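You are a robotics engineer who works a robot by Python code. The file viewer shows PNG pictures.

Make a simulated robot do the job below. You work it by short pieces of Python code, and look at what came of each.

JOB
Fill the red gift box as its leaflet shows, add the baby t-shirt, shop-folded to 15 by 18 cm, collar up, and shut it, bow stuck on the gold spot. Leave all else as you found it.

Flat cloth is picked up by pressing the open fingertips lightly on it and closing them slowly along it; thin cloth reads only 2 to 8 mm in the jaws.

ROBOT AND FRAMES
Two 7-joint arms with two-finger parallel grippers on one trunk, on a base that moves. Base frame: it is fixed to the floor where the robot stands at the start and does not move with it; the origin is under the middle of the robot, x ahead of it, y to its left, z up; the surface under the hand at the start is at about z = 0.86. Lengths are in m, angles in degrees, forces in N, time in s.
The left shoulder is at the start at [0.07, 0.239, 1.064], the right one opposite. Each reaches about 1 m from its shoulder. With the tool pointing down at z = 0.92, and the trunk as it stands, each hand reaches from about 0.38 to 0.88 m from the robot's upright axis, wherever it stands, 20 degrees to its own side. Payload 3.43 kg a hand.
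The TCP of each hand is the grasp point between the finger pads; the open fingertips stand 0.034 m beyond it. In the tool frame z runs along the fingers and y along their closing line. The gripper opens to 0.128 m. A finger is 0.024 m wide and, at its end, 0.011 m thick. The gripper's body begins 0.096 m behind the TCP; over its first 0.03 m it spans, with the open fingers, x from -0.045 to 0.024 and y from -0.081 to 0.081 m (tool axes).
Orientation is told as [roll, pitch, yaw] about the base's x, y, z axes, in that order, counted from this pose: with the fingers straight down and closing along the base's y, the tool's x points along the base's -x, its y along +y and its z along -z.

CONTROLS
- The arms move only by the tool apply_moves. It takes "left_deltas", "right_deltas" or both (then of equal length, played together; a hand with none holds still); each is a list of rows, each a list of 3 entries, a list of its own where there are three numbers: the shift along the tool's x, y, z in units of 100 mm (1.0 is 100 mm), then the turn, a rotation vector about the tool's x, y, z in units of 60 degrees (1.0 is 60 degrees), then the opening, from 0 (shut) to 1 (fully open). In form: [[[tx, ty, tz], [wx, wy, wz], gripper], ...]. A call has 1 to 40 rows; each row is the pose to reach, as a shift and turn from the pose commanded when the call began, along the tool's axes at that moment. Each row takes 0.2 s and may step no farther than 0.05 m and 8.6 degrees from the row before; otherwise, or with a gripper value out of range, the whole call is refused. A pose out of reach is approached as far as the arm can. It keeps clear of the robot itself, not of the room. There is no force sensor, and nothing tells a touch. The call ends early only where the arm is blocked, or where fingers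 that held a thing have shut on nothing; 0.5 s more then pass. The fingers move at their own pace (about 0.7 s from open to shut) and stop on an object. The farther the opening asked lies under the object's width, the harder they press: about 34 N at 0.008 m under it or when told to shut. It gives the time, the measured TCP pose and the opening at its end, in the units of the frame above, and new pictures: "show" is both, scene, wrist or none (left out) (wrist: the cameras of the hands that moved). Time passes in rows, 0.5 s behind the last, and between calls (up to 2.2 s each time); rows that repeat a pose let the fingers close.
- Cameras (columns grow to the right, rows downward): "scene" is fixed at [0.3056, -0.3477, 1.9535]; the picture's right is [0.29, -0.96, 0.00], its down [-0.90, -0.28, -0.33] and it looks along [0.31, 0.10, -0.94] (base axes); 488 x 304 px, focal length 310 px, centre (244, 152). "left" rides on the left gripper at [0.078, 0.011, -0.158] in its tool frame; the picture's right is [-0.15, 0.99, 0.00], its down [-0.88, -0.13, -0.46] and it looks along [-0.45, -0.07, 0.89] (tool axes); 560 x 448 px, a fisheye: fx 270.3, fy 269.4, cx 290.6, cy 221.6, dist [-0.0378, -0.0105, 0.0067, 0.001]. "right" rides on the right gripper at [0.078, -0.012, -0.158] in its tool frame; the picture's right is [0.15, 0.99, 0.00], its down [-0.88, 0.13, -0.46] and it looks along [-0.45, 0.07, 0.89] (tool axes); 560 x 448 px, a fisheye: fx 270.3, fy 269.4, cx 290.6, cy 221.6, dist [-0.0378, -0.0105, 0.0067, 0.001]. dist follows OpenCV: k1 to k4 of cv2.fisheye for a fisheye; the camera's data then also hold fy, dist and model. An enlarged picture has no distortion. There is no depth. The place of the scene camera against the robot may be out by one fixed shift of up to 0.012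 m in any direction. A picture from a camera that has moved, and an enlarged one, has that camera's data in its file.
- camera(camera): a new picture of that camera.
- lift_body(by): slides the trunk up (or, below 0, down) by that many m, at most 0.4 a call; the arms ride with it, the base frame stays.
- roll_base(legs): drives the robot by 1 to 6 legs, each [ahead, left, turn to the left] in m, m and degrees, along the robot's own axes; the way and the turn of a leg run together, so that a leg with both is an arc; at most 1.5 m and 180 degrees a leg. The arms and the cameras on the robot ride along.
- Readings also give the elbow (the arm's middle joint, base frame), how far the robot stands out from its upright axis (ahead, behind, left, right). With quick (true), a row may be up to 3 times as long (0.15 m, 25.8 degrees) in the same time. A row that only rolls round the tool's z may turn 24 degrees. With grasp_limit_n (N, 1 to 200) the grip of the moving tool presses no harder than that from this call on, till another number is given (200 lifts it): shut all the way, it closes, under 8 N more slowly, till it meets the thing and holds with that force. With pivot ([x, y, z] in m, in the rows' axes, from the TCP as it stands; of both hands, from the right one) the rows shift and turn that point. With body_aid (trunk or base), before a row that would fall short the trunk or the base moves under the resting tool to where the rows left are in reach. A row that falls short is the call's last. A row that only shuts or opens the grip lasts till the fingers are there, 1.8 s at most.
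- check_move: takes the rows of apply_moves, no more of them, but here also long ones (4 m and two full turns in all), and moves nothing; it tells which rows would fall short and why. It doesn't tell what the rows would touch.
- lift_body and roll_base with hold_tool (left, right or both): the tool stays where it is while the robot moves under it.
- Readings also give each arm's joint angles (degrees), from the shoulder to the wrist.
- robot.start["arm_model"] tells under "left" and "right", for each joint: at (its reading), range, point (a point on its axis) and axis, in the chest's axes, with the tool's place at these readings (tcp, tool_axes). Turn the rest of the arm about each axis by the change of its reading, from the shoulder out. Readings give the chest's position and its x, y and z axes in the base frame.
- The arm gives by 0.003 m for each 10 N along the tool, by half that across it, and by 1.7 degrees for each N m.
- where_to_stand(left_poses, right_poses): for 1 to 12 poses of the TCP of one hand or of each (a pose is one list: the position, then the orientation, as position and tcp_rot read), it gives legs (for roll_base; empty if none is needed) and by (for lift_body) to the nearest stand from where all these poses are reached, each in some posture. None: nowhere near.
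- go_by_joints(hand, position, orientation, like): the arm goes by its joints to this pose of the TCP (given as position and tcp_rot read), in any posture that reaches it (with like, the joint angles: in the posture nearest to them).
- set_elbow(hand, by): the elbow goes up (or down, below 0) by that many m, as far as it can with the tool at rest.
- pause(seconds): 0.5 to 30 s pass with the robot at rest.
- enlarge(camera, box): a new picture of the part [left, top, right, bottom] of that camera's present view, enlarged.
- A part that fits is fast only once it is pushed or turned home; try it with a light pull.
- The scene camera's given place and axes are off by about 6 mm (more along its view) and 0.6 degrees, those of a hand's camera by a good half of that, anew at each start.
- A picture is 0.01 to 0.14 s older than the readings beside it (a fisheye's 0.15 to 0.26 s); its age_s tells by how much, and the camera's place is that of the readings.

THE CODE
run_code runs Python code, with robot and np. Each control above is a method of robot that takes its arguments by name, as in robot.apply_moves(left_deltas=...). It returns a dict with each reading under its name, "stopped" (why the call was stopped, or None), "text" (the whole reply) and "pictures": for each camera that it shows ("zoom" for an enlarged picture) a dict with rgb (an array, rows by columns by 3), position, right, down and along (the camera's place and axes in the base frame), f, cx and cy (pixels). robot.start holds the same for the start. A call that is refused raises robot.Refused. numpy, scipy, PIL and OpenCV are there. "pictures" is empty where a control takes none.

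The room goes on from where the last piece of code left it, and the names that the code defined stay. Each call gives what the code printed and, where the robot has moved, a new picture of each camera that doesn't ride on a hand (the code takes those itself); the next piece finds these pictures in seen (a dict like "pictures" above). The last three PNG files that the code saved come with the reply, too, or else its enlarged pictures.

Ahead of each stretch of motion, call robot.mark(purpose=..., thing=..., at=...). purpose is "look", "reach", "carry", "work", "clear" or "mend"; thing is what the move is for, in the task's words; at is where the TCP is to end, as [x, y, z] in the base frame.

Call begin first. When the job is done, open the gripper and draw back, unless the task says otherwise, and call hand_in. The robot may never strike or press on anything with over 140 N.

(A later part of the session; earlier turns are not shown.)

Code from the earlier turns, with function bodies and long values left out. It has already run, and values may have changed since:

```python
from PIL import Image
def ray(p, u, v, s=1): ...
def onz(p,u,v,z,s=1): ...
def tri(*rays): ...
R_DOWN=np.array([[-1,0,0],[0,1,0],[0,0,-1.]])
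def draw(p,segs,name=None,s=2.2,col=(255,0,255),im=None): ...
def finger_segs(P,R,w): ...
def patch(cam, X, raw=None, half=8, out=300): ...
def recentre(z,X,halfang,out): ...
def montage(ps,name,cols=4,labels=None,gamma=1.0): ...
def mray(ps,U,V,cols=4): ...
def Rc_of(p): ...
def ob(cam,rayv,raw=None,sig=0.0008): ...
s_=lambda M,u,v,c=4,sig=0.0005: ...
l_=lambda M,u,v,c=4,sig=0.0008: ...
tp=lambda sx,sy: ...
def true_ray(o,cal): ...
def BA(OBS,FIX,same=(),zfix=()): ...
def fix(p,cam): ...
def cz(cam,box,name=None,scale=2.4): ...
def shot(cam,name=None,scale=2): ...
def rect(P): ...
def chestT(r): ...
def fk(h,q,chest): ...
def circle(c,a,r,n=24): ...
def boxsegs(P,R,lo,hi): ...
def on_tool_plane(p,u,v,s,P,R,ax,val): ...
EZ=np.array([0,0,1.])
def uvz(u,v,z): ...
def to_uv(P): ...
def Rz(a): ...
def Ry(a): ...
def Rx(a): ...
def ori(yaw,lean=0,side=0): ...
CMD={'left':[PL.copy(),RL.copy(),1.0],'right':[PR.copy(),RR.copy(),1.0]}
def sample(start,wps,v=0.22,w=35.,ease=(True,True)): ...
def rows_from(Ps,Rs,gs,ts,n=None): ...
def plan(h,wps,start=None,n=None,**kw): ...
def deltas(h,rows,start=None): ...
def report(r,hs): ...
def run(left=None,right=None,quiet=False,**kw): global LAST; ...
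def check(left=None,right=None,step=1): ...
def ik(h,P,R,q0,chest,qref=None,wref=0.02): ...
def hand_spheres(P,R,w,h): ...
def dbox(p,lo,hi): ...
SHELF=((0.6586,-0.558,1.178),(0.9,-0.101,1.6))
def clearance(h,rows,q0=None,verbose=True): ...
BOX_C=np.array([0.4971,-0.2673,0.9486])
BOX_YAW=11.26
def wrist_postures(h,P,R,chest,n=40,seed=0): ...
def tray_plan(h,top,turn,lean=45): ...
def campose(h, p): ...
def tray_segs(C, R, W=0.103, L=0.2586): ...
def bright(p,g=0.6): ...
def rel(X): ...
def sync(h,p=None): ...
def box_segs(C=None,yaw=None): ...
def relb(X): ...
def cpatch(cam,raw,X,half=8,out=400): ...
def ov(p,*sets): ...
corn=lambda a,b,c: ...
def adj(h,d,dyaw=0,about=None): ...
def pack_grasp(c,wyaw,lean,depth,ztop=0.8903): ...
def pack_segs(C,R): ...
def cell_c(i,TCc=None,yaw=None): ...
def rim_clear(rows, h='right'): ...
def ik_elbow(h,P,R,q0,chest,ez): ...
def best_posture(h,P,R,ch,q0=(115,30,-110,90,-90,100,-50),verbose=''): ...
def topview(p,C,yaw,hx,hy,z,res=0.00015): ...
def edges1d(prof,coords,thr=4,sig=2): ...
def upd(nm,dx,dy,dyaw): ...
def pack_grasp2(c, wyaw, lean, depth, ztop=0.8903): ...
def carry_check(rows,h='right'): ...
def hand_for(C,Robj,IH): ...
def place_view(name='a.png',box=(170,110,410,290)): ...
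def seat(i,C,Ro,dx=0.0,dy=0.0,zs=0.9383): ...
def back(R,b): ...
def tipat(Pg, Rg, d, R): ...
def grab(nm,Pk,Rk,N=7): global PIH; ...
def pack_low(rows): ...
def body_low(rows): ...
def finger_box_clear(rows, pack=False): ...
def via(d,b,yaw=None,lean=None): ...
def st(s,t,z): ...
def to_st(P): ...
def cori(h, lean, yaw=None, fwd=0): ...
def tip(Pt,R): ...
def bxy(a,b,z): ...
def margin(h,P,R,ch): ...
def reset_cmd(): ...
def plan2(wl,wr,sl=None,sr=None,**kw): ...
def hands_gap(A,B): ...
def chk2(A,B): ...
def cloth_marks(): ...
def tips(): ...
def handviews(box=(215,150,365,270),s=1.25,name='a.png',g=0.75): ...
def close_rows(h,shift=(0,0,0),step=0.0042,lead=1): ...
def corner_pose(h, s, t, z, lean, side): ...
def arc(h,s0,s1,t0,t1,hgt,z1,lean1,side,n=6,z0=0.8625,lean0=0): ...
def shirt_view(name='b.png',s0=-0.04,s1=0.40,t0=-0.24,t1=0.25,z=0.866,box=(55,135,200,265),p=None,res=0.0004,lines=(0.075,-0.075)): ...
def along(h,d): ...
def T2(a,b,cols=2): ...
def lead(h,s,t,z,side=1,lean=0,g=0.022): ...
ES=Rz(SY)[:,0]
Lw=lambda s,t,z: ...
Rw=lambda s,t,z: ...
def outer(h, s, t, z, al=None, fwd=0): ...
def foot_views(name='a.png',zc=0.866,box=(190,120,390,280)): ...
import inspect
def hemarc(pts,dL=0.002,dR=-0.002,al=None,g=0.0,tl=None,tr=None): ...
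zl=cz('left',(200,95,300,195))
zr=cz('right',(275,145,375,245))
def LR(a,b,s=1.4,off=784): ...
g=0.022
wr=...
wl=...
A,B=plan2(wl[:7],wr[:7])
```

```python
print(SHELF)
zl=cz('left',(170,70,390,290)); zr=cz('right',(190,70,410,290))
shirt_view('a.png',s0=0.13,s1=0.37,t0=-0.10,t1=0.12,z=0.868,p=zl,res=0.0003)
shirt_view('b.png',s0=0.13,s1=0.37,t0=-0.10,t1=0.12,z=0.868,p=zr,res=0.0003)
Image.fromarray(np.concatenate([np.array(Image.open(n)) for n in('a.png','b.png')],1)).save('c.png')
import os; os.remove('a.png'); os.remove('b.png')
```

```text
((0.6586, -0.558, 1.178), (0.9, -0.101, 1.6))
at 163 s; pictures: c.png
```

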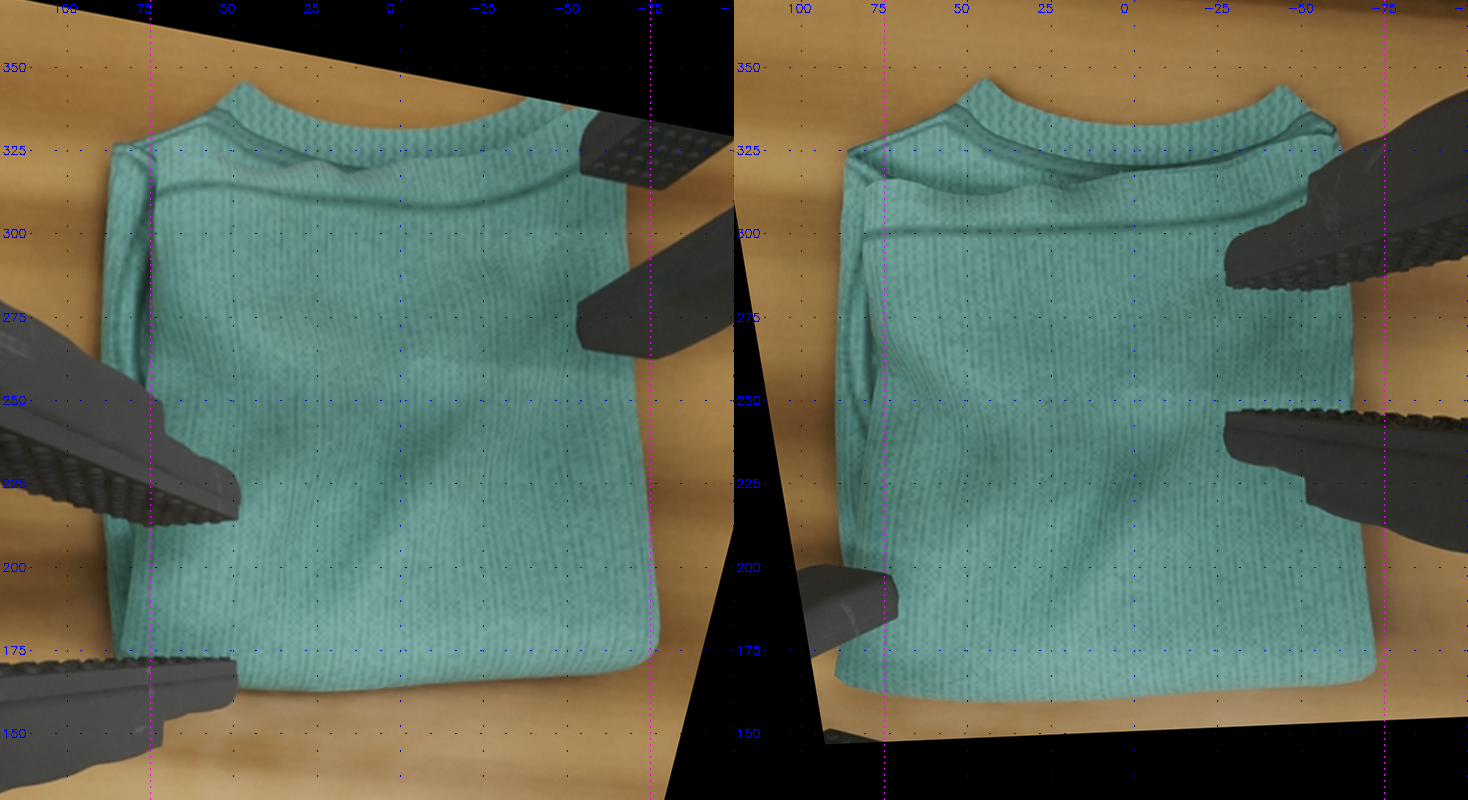

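```python
def bouter(h,x,z,al=20,fwd=0,yc=0.054,half=0.055,dyaw=0):
    sg=1 if h=='left' else -1
    R=cori(h,sg*al,yaw=BOX_YAW+dyaw,fwd=fwd); a=np.radians(dyaw)
    return bxy(x-sg*half*np.sin(a),yc+sg*half*np.cos(a),z)-R@np.array([-.012,0,.034]),R
def chest_at(u,v,z=1.22,yaw=8.1):
    p=uvz(u,v,z); return p+Rz(yaw)@np.array([0.007,0,0]),Rz(yaw)
print('base uv',to_uv([-0.2061,0.03,0]), 'box uv',to_uv(BOX_C))
def lidQ(h,C,yaw,beta=35,out=12,w=0.09,z=0.885):
    sg=1 if h=='left' else -1
    R=Rz(yaw)@Ry(-beta)@Rx(-sg*out)@R_DOWN
    Pt=np.array([C[0],C[1],z])+Rz(yaw)[:,1]*sg*0.1615
    return Pt-R@np.array([0,sg*w/2,0.026]),R
LIDC=uvz(0.737,0.037,0.9033)
for h in('left','right'):
    P,R=lidQ(h,LIDC,8.35); print(h,to_uv(P),to_uv(P-R[:,2]*0.236))
import itertools
for u,v,z in itertools.product((-0.2,-0.14),(-0.06,-0.12,-0.18),(1.22,)):
    ch=chest_at(u,v,z); row=[]
    for h in('left','right'):
        for ps in (bouter(h,-0.11,1.125),bouter(h,-0.11,1.02),bouter(h,0.08,0.875),bouter(h,0.08,0.875,fwd=12),lidQ(h,LIDC,8.35),lidQ(h,BOX_C,BOX_YAW,z=0.935)):
            m=margin(h,*ps,ch); row.append('%2.0f/j%d'%m if m else ' none')
        row.append('|')
    print(u,v,z,' '.join(row))
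```

```text
base uv [-0.1996  0.0595  0.    ] box uv [ 0.4531 -0.3365  0.9486]
left [0.717  0.1599 0.9135] [0.5846 0.2089 1.1026]
right [ 0.7171 -0.0859  0.9135] [ 0.5847 -0.135   1.1026]
-0.2 -0.06 1.22 27/j2 28/j2 16/j2  none 17/j7 25/j2 | 27/j6 33/j4 44/j6 31/j6 26/j2 29/j7 |
-0.2 -0.12 1.22 35/j2 36/j2 25/j2 15/j2  7/j7 33/j5 | 29/j6 31/j4 46/j6 33/j6 14/j2 28/j4 |
-0.2 -0.18 1.22 41/j4 36/j4 33/j2 25/j2  none 31/j4 | 34/j3 30/j4 46/j3 35/j6  none 25/j4 |
-0.14 -0.06 1.22 28/j2 28/j2 23/j2 17/j2 37/j7 24/j2 | 27/j4 22/j4 47/j6 35/j6 36/j2 23/j4 |
-0.14 -0.12 1.22 36/j2 32/j4 31/j2 26/j2 28/j7 28/j4 | 25/j4 20/j4 48/j3 38/j6 29/j2 18/j4 |
-0.14 -0.18 1.22 31/j4 26/j4 39/j2 34/j2 16/j7 21/j4 | 24/j4 19/j4 47/j3 40/j6 21/j2 15/j4 |
at 163 s; pictures: none, as the robot has not moved
```

```python
PL,PR=0.066,-0.044; FB=-9; g=0.032
sL,sR=0.1595+0.016,0.163+0.016
wr=[(*outer('right',0.205,PR,0.912,al=20,fwd=-7),g,0.14),(*outer('right',sR+0.001,PR,0.888,al=20.5,fwd=FB),g,0.12),(*outer('right',sR,PR,0.874,al=20.5,fwd=FB),g,0.07),(*outer('right',sR,PR,0.8645,al=20.5,fwd=FB),g,0.035)]
wl=[(*outer('left',0.179,0.069,0.904,al=22,fwd=-8),g,0.14),(*outer('left',sL,PL,0.888,al=20.5,fwd=FB),g,0.12),(*outer('left',sL,PL,0.874,al=20.5,fwd=FB),g,0.07),(*outer('left',sL,PL,0.8645,al=20.5,fwd=FB),g,0.035)]
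A,B=plan2(wl,wr)
if chk2(A,B):
    robot.mark(purpose='reach',thing='crease of the folded baby t-shirt',at=[float(x) for x in wl[-1][0]])
    r=run(left=A,right=B)
    for h in('left','right'):
        P,R=campose(h,shot(h)); print(h,to_st(P+R@np.array([-.012,0,.034])))
    handviews()
```

```text
rows 7 gap 0.03 box 0.3 0.156
every row is in reach
left P [0.3652 0.198  0.9007] rpy [-9.9, 20.1, 99.0] grip 0.0307 | err mm [0.6 1.  0.6] deg [ 0.18 -0.26 -0.01] 
   q [94.3, 35.5, -112.1, 111.9, -101.5, 49.0, -7.3] elbow [0.161, 0.552, 1.236]
right P [0.3928 0.0902 0.9009] rpy [9.7, 20.1, -74.4] grip 0.0331 | err mm [0.8 1.1 0.8] deg [-0.11 -0.13 -0.24] 
   q [87.3, 29.5, -102.0, 105.1, -98.6, 55.5, -18.1] elbow [0.309, -0.322, 1.196]
t 164.5 stopped None chest [-0.2001, 0.0315, 1.2209]
left [0.1764 0.0661 0.8651]
right [ 0.1802 -0.0439  0.8648]
at 165 s; pictures: scene, a.png
```

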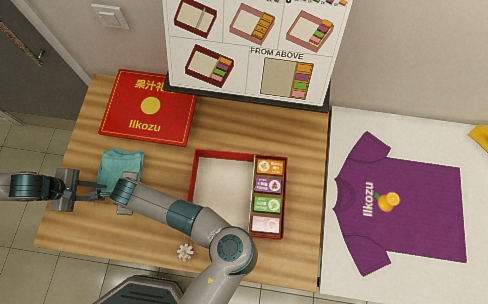

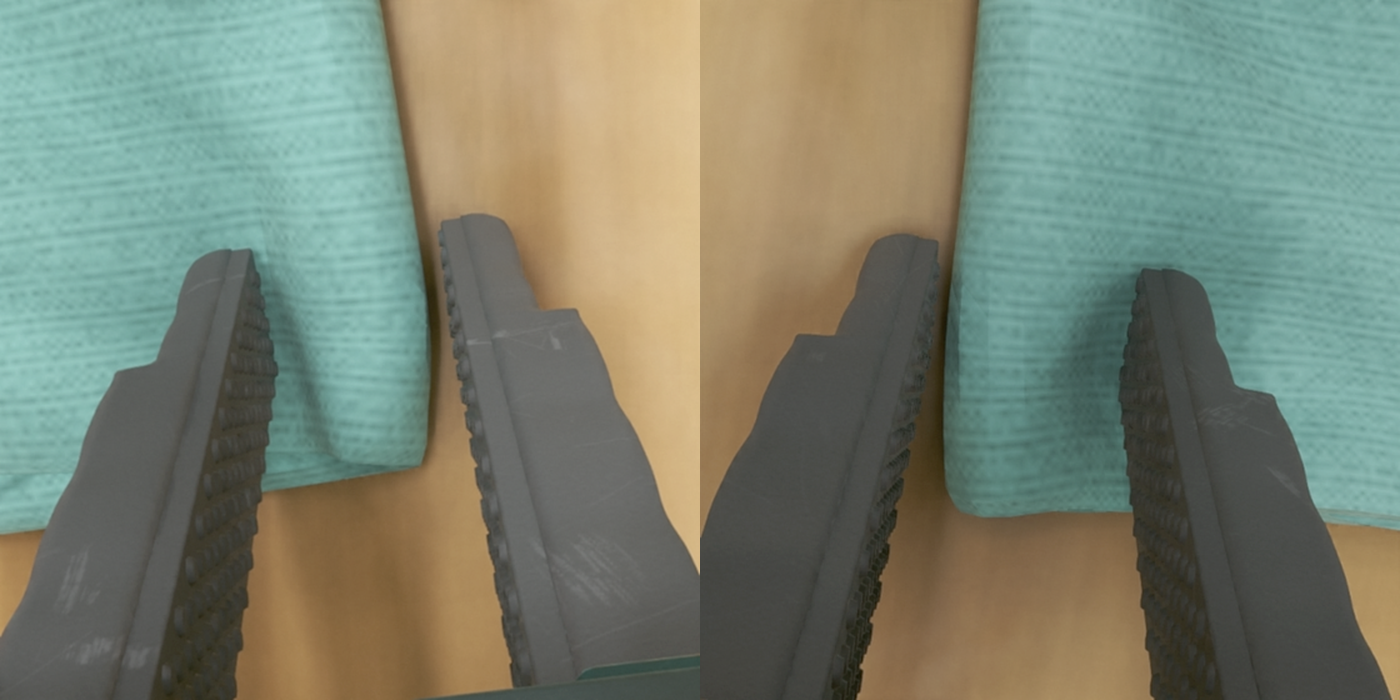

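```python
A=close_rows('left',-ES*0.008-EZ*0.0014); B=close_rows('right',-ES*0.009-EZ*0.0014)
A+= [A[-1]]*2; B+=[B[-1]]*2
robot.mark(purpose='work',thing='pinch the crease of the folded baby t-shirt',at=[float(x) for x in A[-1][0]])
r=run(left=A,right=B,grasp_limit_n=25)
for h in('left','right'):
    P,R=campose(h,shot(h)); print(h,to_st(P+R@np.array([-.012,0,.034])))
handviews()
p=shirt_view('b.png',s0=0.08,s1=0.42,t0=-0.16,t1=0.19,z=0.872)
```

```text
left P [0.359  0.1965 0.9019] rpy [-10.1, 20.4, 98.8] grip 0.0072 | err mm [2.2 1.2 3.2] deg [-0.09 -0.49 -0.14] 
   q [95.7, 35.6, -113.5, 113.3, -101.8, 47.9, -5.9] elbow [0.16, 0.552, 1.241]
right P [0.3853 0.0886 0.9018] rpy [10.4, 20.5, -74.3] grip 0.0074 | err mm [2.  1.5 3.1] deg [ 0.46 -0.65 -0.39] 
   q [87.5, 30.3, -101.9, 107.2, -100.0, 55.4, -16.3] elbow [0.307, -0.328, 1.194]
t 166.8 stopped None chest [-0.2004, 0.0314, 1.2174]
left [0.1699 0.0656 0.8665]
right [ 0.1727 -0.0438  0.8662]
at 167 s; pictures: scene, a.png, b.png
```

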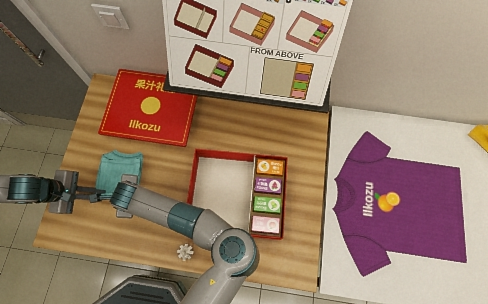

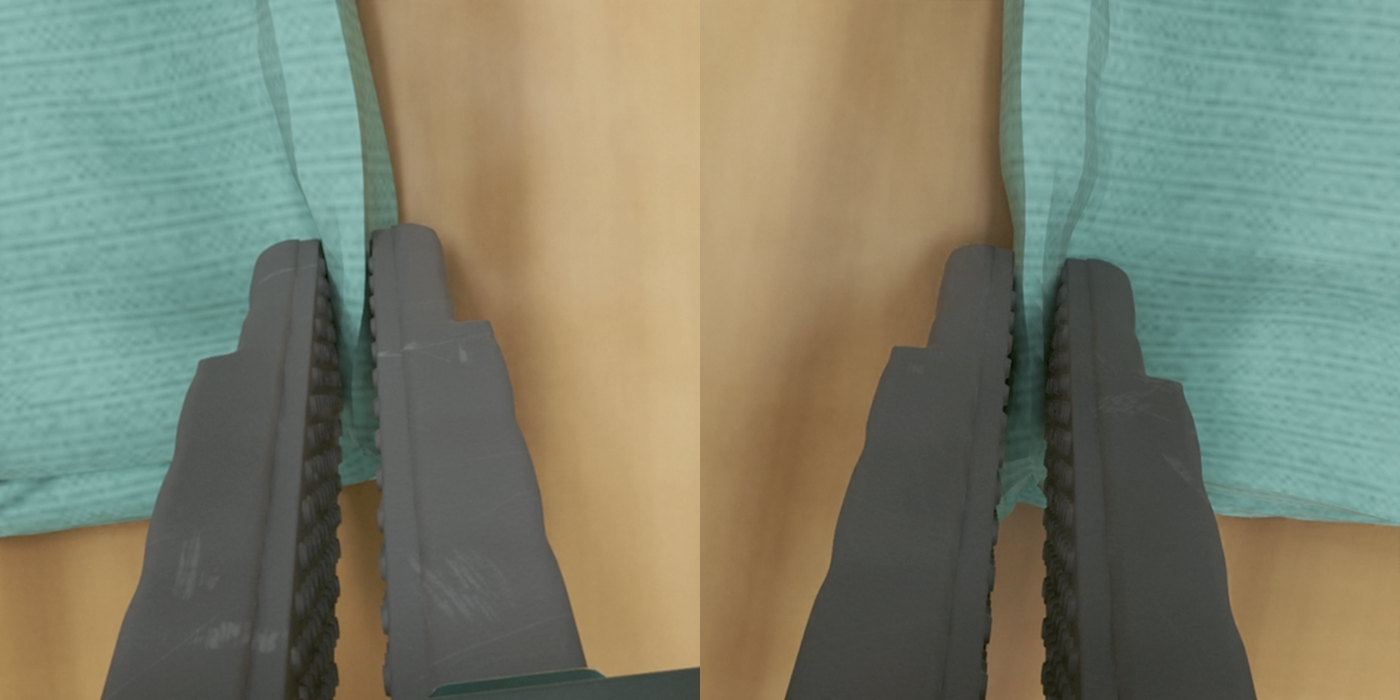

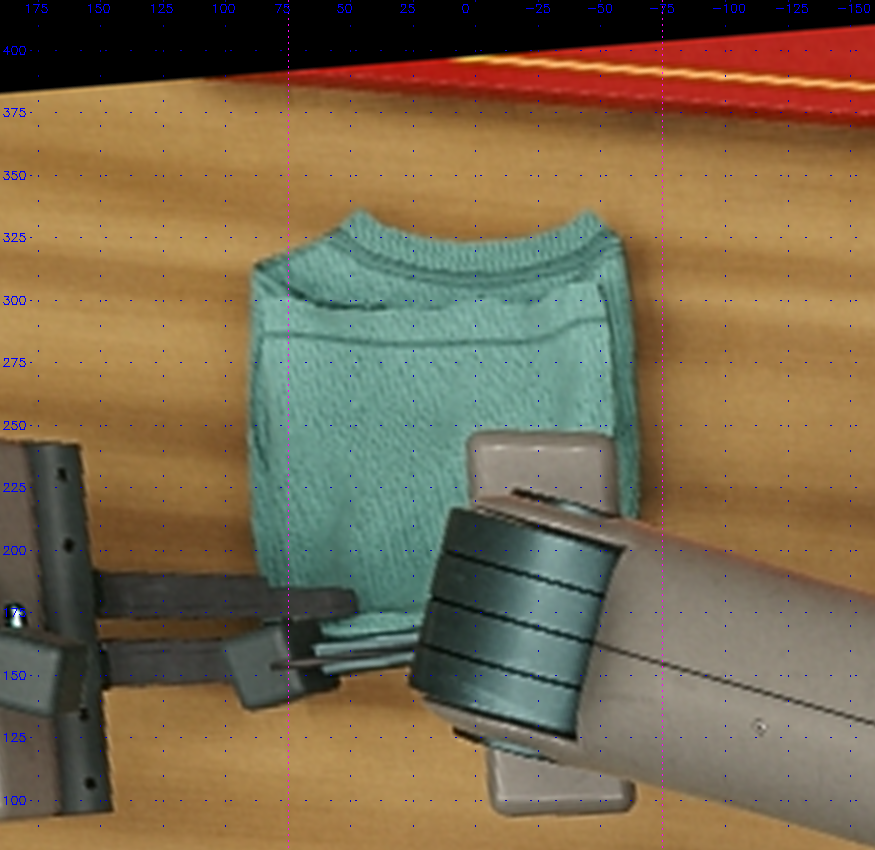

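```python
def both(pts,g=0.0):
    wl=[];wr=[]
    for s,z,fw,*rest in pts:
        dt=rest[0] if rest else 0
        wl.append((*outer('left',s-0.0015,PL+dt,z,al=20.5,fwd=fw),g)); wr.append((*outer('right',s+0.0015,PR+dt,z,al=20.5,fwd=fw),g))
    return wl,wr
wl,wr=both([(0.173,0.885,-10),(0.188,0.925,-12),(0.212,0.97,-10),(0.235,1.02,-6),(0.24,1.07,-3,-0.01),(0.225,1.115,0,-0.05),(0.20,1.135,0,-0.10)])
A,B=plan2(wl,wr,v=0.10)
o=clearance('right',B)
if chk2(A,B):
    robot.mark(purpose='carry',thing='folded baby t-shirt',at=[float(x) for x in wl[-1][0]])
    r=run(left=A,right=B)
    handviews(box=(170,90,410,300))
    cz('scene',(60,130,220,280),'b.png',2.4)
```

```text
shelf clearance hand 0.110 arm 0.151; worst ik err 0.000 q end [106.  35. -88.  89. -64.  85. -39.]
rows 19 gap 0.03 box 0.28 0.157
every row is in reach
left P [0.4155 0.1059 1.1689] rpy [0.0, 20.5, 102.3] grip 0.006 | err mm [ 1.4  0.3 -2.1] deg [-0.   -0.   -0.16] 
   q [113.2, 21.3, -98.5, 89.3, -61.7, 71.2, -20.6] elbow [0.188, 0.456, 1.378]
right P [ 0.4417 -0.0015  1.1698] rpy [-0.2, 20.4, -77.7] grip 0.007 | err mm [ 0.6  1.  -1.2] deg [-0.14  0.16 -0.09] 
   q [106.4, 35.3, -88.9, 89.7, -64.0, 84.5, -37.8] elbow [0.28, -0.364, 1.325]
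t 171.3 stopped None chest [-0.1987, 0.0311, 1.2201]
at 172 s; pictures: scene, a.png, b.png
```

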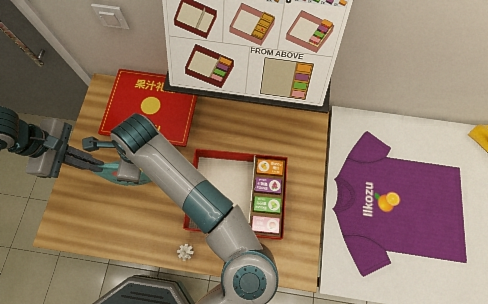

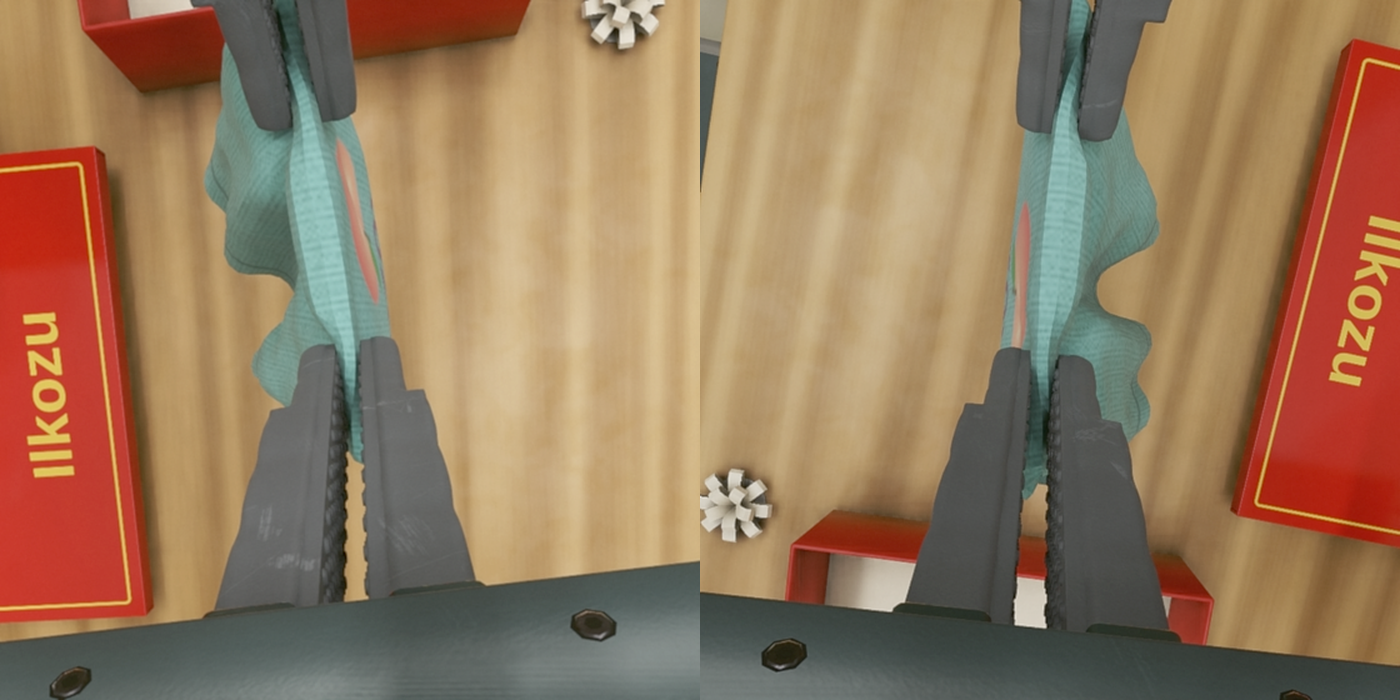

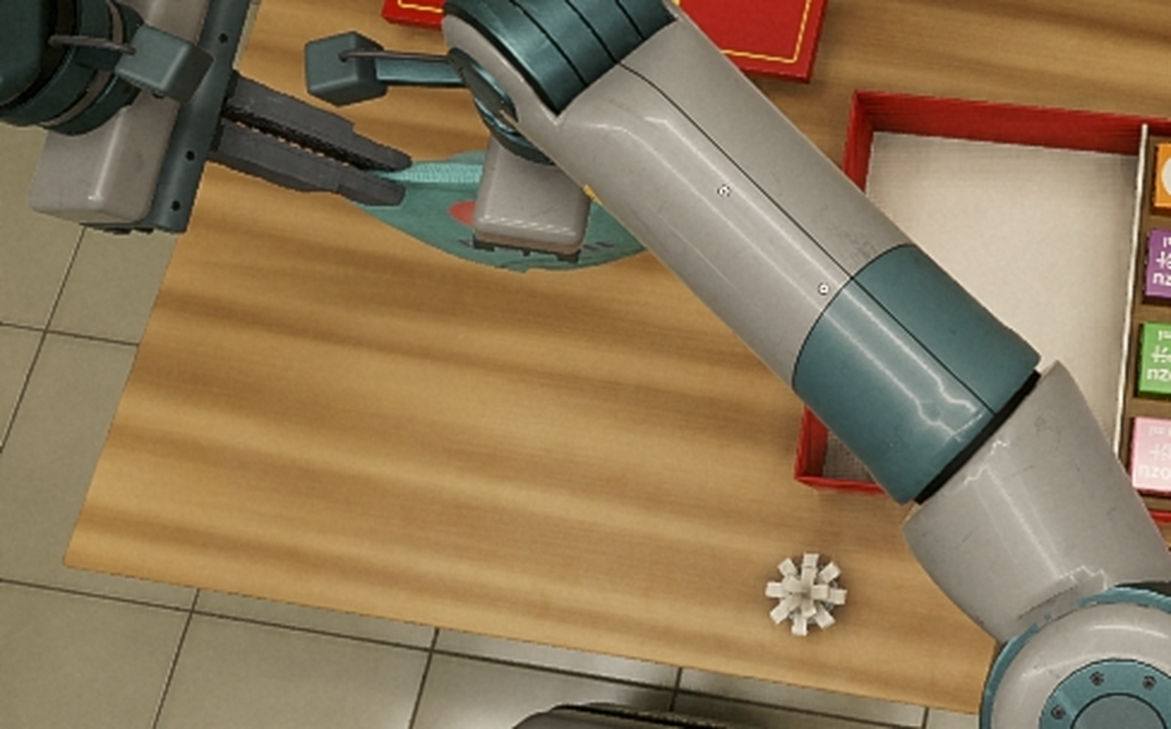

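```python
zl=cz('left',(215,95,345,235)); zr=cz('right',(240,95,370,235))
ims=[np.array(Image.fromarray(bright(z,0.7)['rgb']).resize((784,784),Image.LANCZOS)) for z in(zl,zr)]
Image.fromarray(np.concatenate(ims,1)).save('a.png')
zs=cz('scene',(85,150,175,200),'b.png',2.6)
```

```text
at 172 s; pictures: a.png, b.png
```

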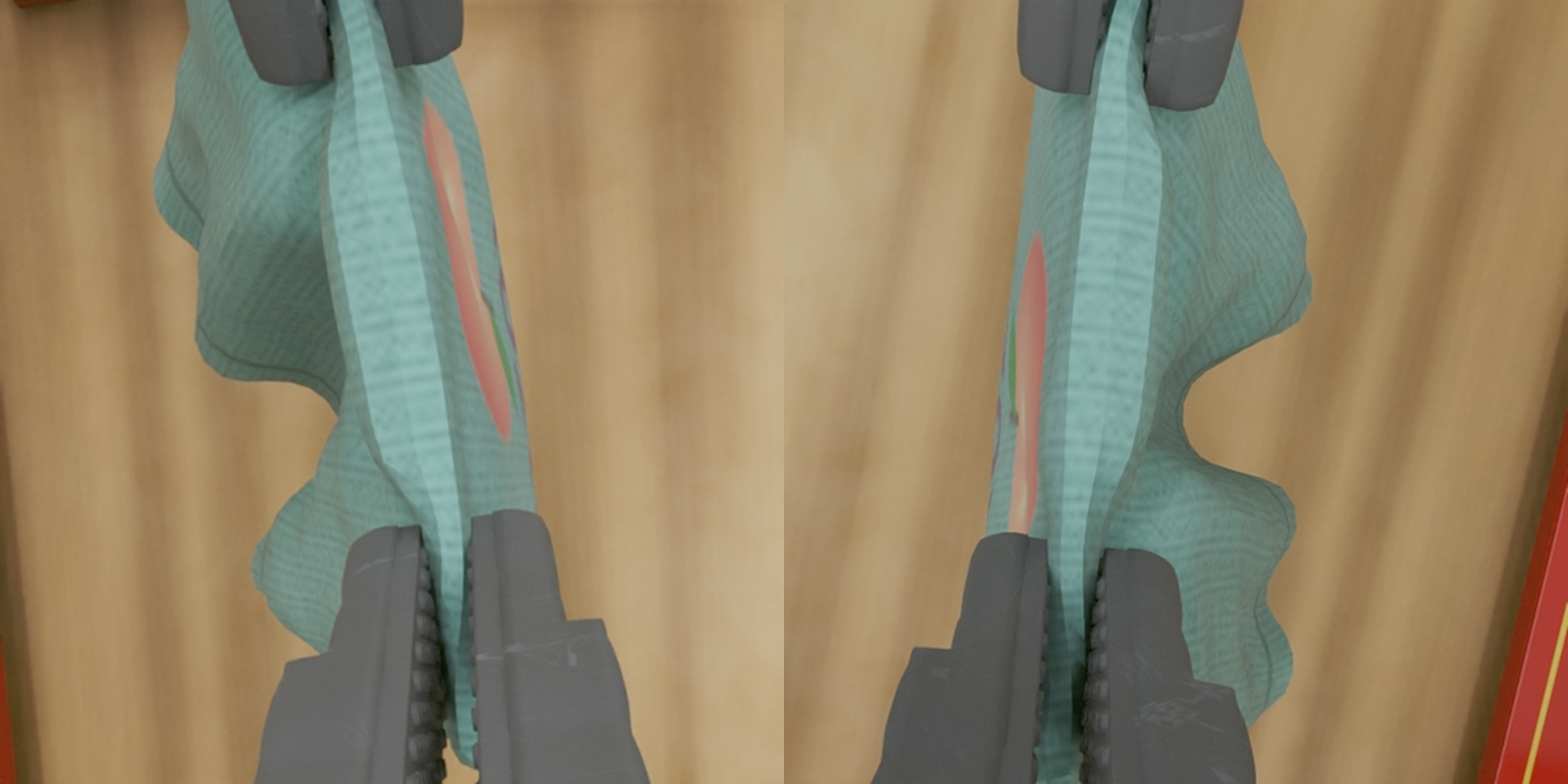

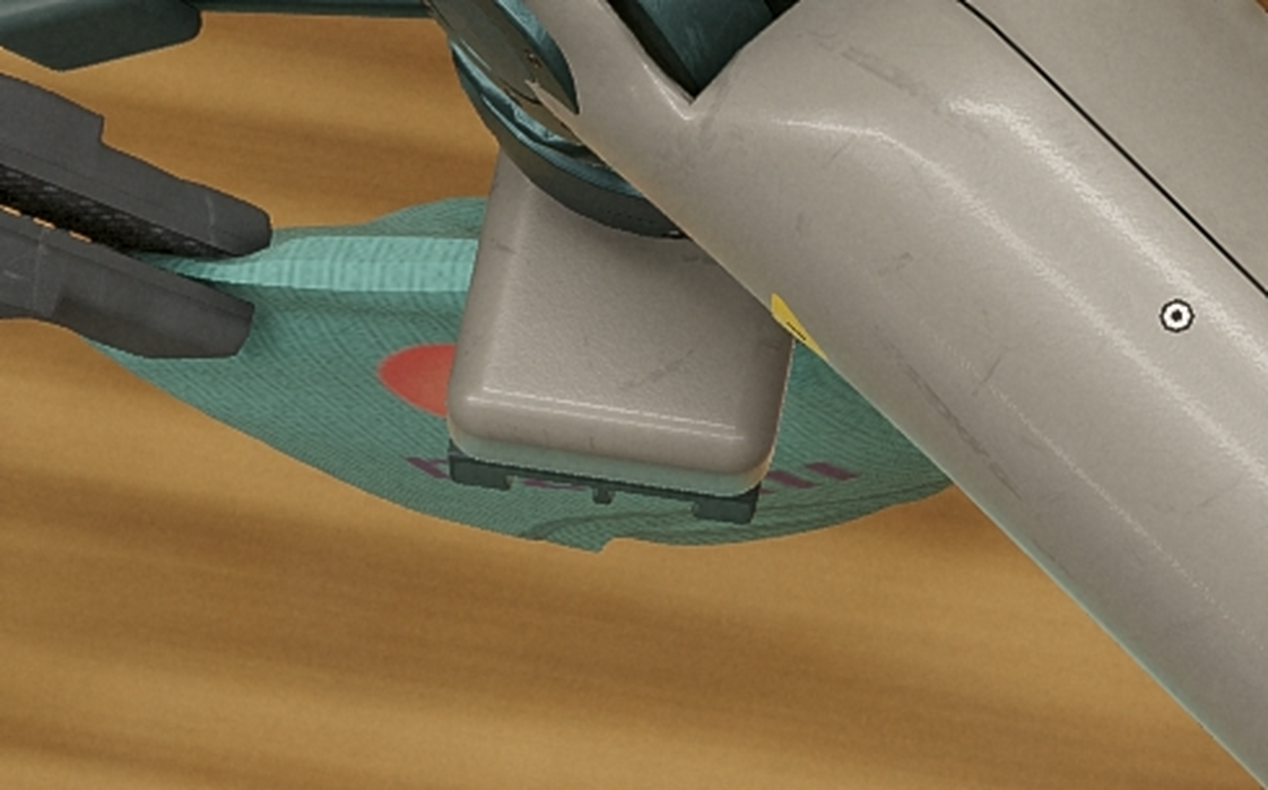

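```python
for h in('left','right'):
    P,R=campose(h,shot(h)); print(h,to_st(P+R@np.array([-.012,0,.034])))
LR((197,335),(1296,515)); LR((153,190),(1293,665)); LR((338,410),(1184,415)); LR((252,570),(1311,285)); LR((485,300),(1016,418))
for z in (1.0,1.02):
    print([np.round(to_st(onz(zl,*q,z,1.4) if False else (lambda o,d:o+d*(z-o[2])/d[2])(*ray(zl,*q,1.4))),3) for q in((197,335),(153,190),(338,410),(252,570),(530,450))])
o,d=ray(zs,600,550,2.6); print([np.round(to_st(o+d*(z-o[2])/d[2]),3) for z in(0.96,0.97,0.98)])
```

```text
left [ 0.1996 -0.0351  1.133 ]
right [ 0.2018 -0.1443  1.1336]
[ 0.2534 -0.1086  1.0427] 0.1
[ 0.2595 -0.1427  1.0353] 0.3
[ 0.2261 -0.0891  1.0334] 0.1
[ 0.2514 -0.0561  1.0323] 0.4
[ 0.1892 -0.0993  1.0814] 0.2
[array([ 0.263, -0.117,  1.   ]), array([ 0.268, -0.153,  1.   ]), array([ 0.23 , -0.093,  1.   ]), array([ 0.258, -0.057,  1.   ]), array([ 0.184, -0.076,  1.   ])]
[array([ 0.258, -0.113,  1.02 ]), array([ 0.263, -0.147,  1.02 ]), array([ 0.228, -0.091,  1.02 ]), array([ 0.254, -0.056,  1.02 ]), array([ 0.184, -0.075,  1.02 ])]
[array([ 0.188, -0.06 ,  0.96 ]), array([ 0.186, -0.064,  0.97 ]), array([ 0.184, -0.068,  0.98 ])]
at 172 s; pictures: none, as the robot has not moved
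```

```python
print('bow in box coords',relb(np.array([0.268,-0.156,0.88])))
for u,v in itertools.product((-0.21,-0.185,-0.16),(-0.10,-0.13,-0.16)):
    ch=chest_at(u,v,1.22); row=[]
    for h in('left','right'):
        for ps in (bouter(h,-0.205,1.13),bouter(h,-0.20,1.055),bouter(h,0.07,0.878,fwd=15),lidQ(h,LIDC,8.35),lidQ(h,BOX_C,BOX_YAW,z=0.935)):
            m=margin(h,*ps,ch); row.append('%2.0f/j%d'%m if m else ' none')
        row.append('|')
    print(u,v,' '.join(row))
```

```text
bow in box coords [-203.   153.9  880. ]
-0.21 -0.1 33/j2 33/j2  none  6/j7 30/j2 | 22/j4 18/j4 29/j6  3/j3 32/j4 |
-0.21 -0.13 32/j4 29/j4  2/j3  1/j7 33/j5 | 21/j4 17/j4 30/j6  none 30/j4 |
-0.21 -0.16 29/j4 26/j4 18/j2  none 32/j5 | 20/j4 17/j4 31/j6  none 28/j4 |
-0.185 -0.1 32/j4 29/j4 15/j2 17/j7 30/j2 | 18/j4 14/j4 31/j6 24/j2 27/j4 |
-0.185 -0.13 29/j4 25/j4 20/j2 12/j7 32/j5 | 17/j4 13/j4 32/j6 19/j2 25/j4 |
-0.185 -0.16 26/j4 22/j4 25/j2  6/j7 31/j4 | 16/j4 12/j4 33/j6 13/j2 24/j4 |
-0.16 -0.1 29/j4 25/j4 20/j2 26/j7 30/j2 | 14/j4 10/j4 33/j6 29/j2 23/j4 |
-0.16 -0.13 25/j4 22/j4 25/j2 20/j7 30/j4 | 13/j4  9/j4 34/j6 25/j2 21/j4 |
-0.16 -0.16 22/j4 19/j4 29/j2 15/j7 27/j4 | 12/j4  8/j4 35/j6 20/j2 19/j4 |
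at 172 s; pictures: none, as the robot has not moved
```

```python
leg=[0.024,-0.175,0]; D=Rz(8.1)@np.array([leg[0],leg[1],0])
def boxboth(pts,g=0.0,off=np.zeros(3),yc=0.053):
    wl=[];wr=[]
    for x,z,fw,*rest in pts:
        gg=rest[0] if rest else g
        for h,w in(('left',wl),('right',wr)):
            P,R=bouter(h,x,z,al=20.5,fwd=fw,yc=yc); w.append((P-off,R,gg)+tuple(rest[1:]))
    return wl,wr
wl,wr=boxboth([(-0.203,1.105,0)],off=D)
A,B=plan2(wl,wr,v=0.14)
if chk2(A,B):
    robot.mark(purpose='carry',thing='folded baby t-shirt to the gift box',at=[float(x) for x in wl[-1][0]+D])
    r=run(left=A,right=B)
    if not r['stopped']:
        r=robot.roll_base(legs=[leg]); LAST=r; print(r['text']); reset_cmd()
        for h in('left','right'):
            P,R,_=CMD[h]; print(h,relb(P+R@np.array([-.012,0,.034])))
        handviews(box=(140,60,440,330))
```

```text
rows 10 gap 0.029 box 0.208 0.169
every row is in reach
left P [ 0.2295 -0.0304  1.1387] rpy [0.1, 20.3, 101.6] grip 0.006 | err mm [ 1.1  0.1 -2.3] deg [0.18 0.13 0.31] 
   q [120.4, 11.2, -98.5, 116.9, -69.4, 55.7, 15.8] elbow [0.19, 0.381, 1.432]
right P [ 0.2501 -0.1387  1.14  ] rpy [0.0, 20.5, -78.9] grip 0.007 | err mm [-0.  1. -1.] deg [-0.    0.   -0.16] 
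   q [109.5, 63.7, -87.1, 130.4, -61.9, 81.0, -24.2] elbow [0.156, -0.533, 1.296]
t 174.9 stopped None chest [-0.2, 0.0295, 1.2206]
t: 177.3
left_position: [0.2781, -0.2031, 1.1389]
left_tcp_rot: [0.1, 20.3, 101.5]
left_grip_width: 0.006
left_joint angles: [120.4, 11.2, -98.5, 116.9, -69.4, 55.7, 15.8]
left_elbow: [0.239, 0.208, 1.433]
right_position: [0.2989, -0.3106, 1.1398]
right_tcp_rot: [0.0, 20.4, -79.0]
right_grip_width: 0.007
right_joint angles: [109.4, 63.5, -87.1, 130.3, -61.9, 80.9, -24.1]
right_elbow: [0.205, -0.705, 1.296]
trunk travel left (down, up): [-0.701, 0.239]
robot x, y, heading: [-0.1551, -0.1397, 8.1]
stands out: [0.52, 0.3, 0.36, 0.68]
chest position: [-0.1513, -0.1429, 1.2206]
chest axes: [[0.9899, 0.1416, -0.0035], [-0.1416, 0.9899, 0.0009], [0.0036, -0.0004, 1.0]]
left [ 0.2781 -0.2051  1.1389] [  0.0844  20.3151 101.5331]
right [ 0.2992 -0.3129  1.1393] [ -0.0354  20.5402 -79.0367]
left [-202.7  103.2 1102.9]
right [-203.1   -5.4 1103.3]
at 178 s; pictures: scene, a.png
```

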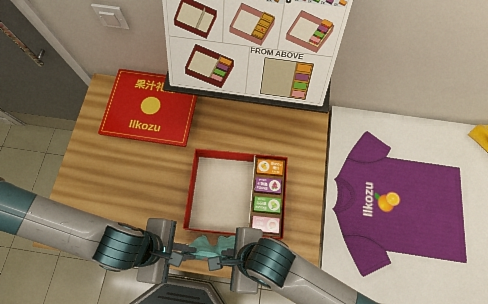

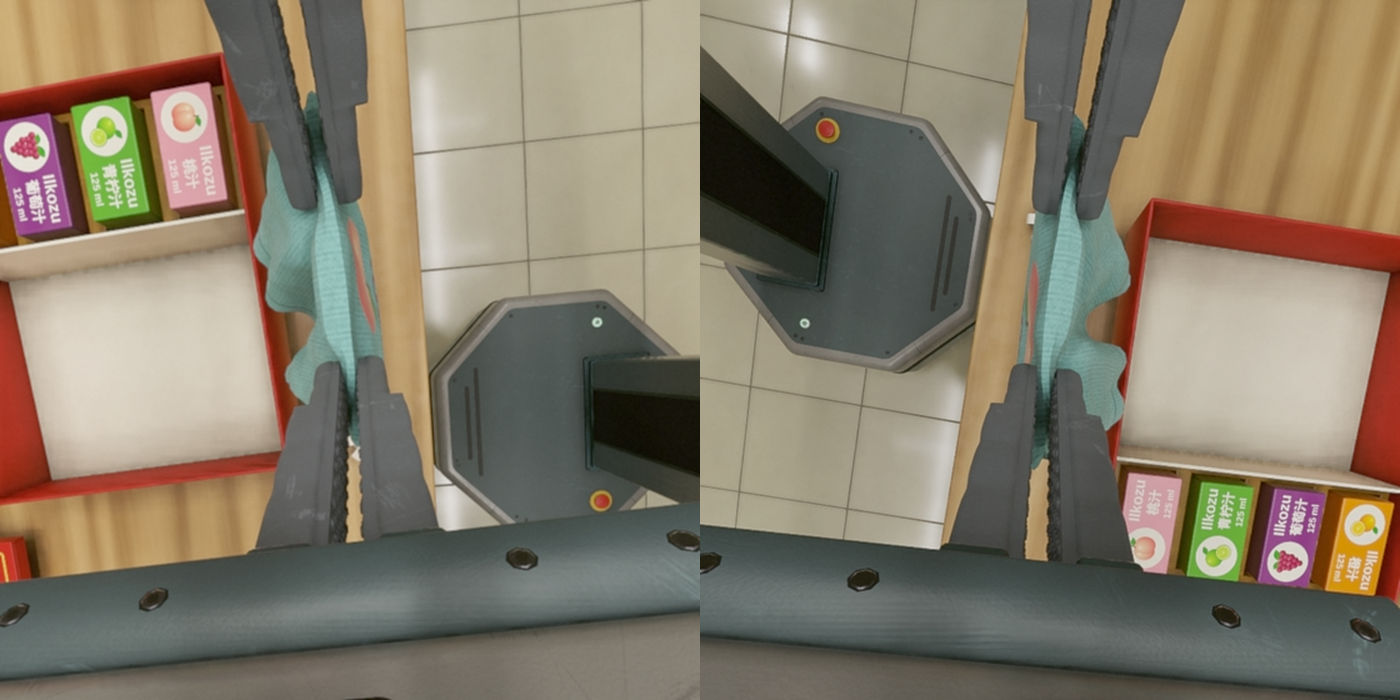

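```python
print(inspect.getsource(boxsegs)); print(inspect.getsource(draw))
zl=cz('left',(120,50,320,290)); zr=cz('right',(280,110,480,330))
ims=[draw(bright(z,0.8),boxsegs(),None,1.4,col=(0,255,255)) for z in(zl,zr)]
Image.fromarray(np.concatenate(ims,1)).save('a.png')
```

```text
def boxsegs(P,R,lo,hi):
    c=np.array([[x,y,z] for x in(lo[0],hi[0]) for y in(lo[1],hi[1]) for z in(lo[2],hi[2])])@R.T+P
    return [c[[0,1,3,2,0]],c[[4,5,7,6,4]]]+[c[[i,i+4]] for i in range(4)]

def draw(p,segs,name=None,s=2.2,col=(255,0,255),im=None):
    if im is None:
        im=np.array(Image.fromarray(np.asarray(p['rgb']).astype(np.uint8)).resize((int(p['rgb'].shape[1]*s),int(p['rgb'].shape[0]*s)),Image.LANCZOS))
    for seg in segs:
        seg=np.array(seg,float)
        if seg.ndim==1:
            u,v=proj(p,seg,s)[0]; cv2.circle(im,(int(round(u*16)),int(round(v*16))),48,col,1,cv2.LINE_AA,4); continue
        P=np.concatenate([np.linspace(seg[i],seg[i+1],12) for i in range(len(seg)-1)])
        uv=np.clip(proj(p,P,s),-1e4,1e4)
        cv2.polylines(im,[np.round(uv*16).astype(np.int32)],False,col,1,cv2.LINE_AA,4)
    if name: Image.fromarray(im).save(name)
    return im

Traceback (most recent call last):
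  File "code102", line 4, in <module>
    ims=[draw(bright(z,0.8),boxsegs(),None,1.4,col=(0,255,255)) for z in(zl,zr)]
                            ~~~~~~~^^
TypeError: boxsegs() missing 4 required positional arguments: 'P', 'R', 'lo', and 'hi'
at 179 s; pictures: 477_zoom.png, 478_zoom.png
```

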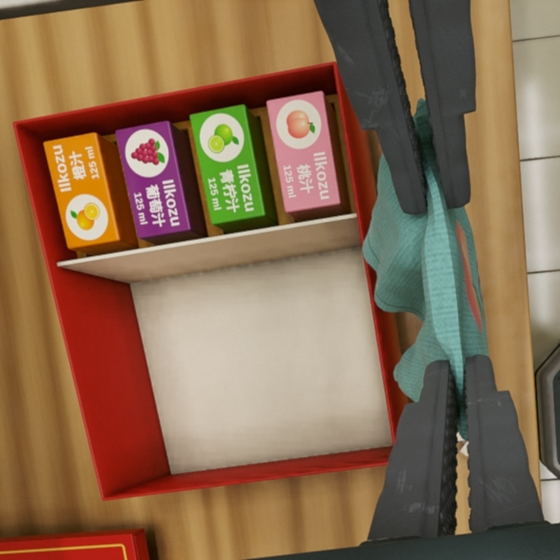

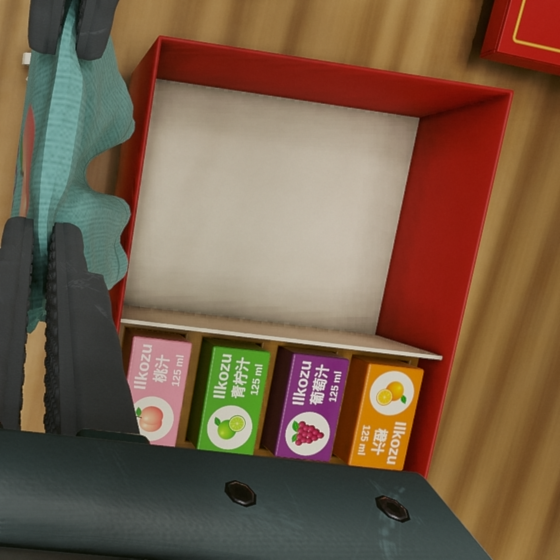

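```python
def rimsegs(hx=.1339,hy=.1576,z=0.9486): return [np.array([bxy(a*hx,b*hy,z) for a,b in((1,1),(1,-1),(-1,-1),(-1,1),(1,1))])]
ims=[draw(bright(z,0.8),rimsegs(),None,1.4,col=(0,255,255)) for z in(zl,zr)]
Image.fromarray(np.concatenate(ims,1)).save('a.png')
```

```text
at 179 s; pictures: a.png
```

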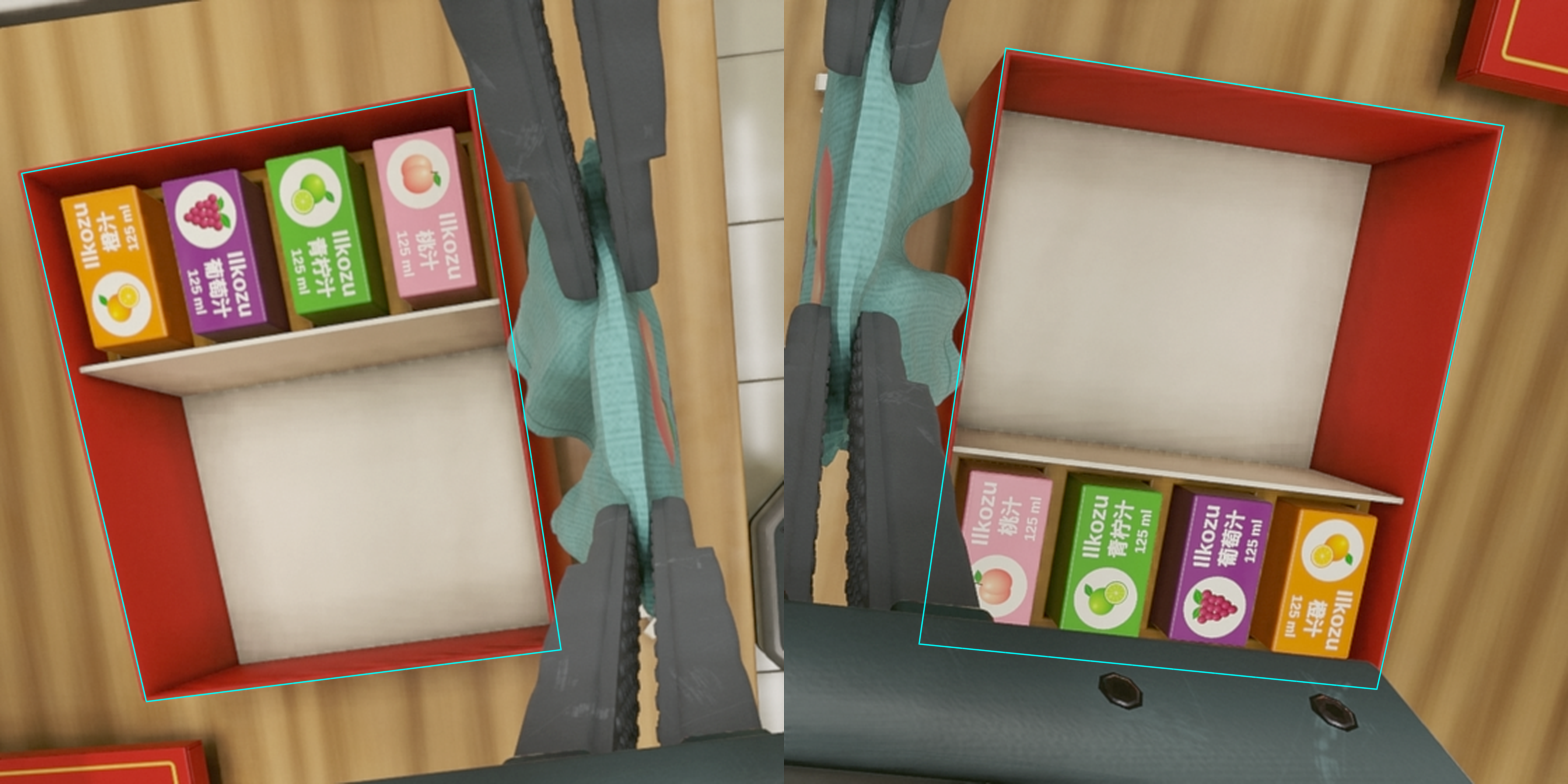

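```python
P1=[(-0.205,1.062,0),(-0.198,1.043,0),(-0.172,1.039,1),(-0.135,1.038,4),(-0.095,1.027,8),(-0.06,0.998,11),(-0.028,0.95,13)]
P2=[(-0.002,0.92,14),(0.03,0.899,15),(0.07,0.886,15)]
wl,wr=boxboth(P1+P2); A,B=plan2(wl,wr,v=0.10); print(chk2(A,B)); o=clearance('right',B); o=clearance('left',A)
wl,wr=boxboth(P1); A,B=plan2(wl,wr,v=0.09)
if chk2(A,B):
    robot.mark(purpose='carry',thing='folded baby t-shirt into the gift box',at=[float(x) for x in wl[-1][0]])
    r=run(left=A,right=B)
    handviews(box=(150,80,430,320))
    cz('scene',(170,160,300,270),'b.png',2.4)
```

```text
rows 21 gap 0.028 box 0.019 0.019
every row is in reach
True
shelf clearance hand 0.026 arm 0.035; worst ik err 0.000 q end [ 85.  29. -96.  57. -64.  86. -66.]
shelf clearance hand 0.038 arm 0.047; worst ik err 0.000 q end [  87.   -2. -101.   43.  -59.   75.  -45.]
rows 17 gap 0.028 box 0.043 0.043
every row is in reach
left P [ 0.4566 -0.1632  0.9845] rpy [13.5, 19.9, 105.9] grip 0.0062 | err mm [ 0.2  1.4 -0.6] deg [ 0.14 -0.3  -0.05] 
   q [96.2, 9.6, -102.7, 80.7, -62.8, 64.1, -21.0] elbow [0.2959, 0.204, 1.26]
right P [ 0.478  -0.2721  0.9856] rpy [-13.4, 20.0, -83.4] grip 0.0065 | err mm [-0.1  1.7  0.5] deg [ 0.1  -0.41 -0.  ] 
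   q [91.7, 44.3, -95.3, 90.4, -65.4, 81.0, -47.6] elbow [0.312, -0.596, 1.228]
t 182.5 stopped None chest [-0.1497, -0.143, 1.2211]
at 183 s; pictures: scene, a.png, b.png
```

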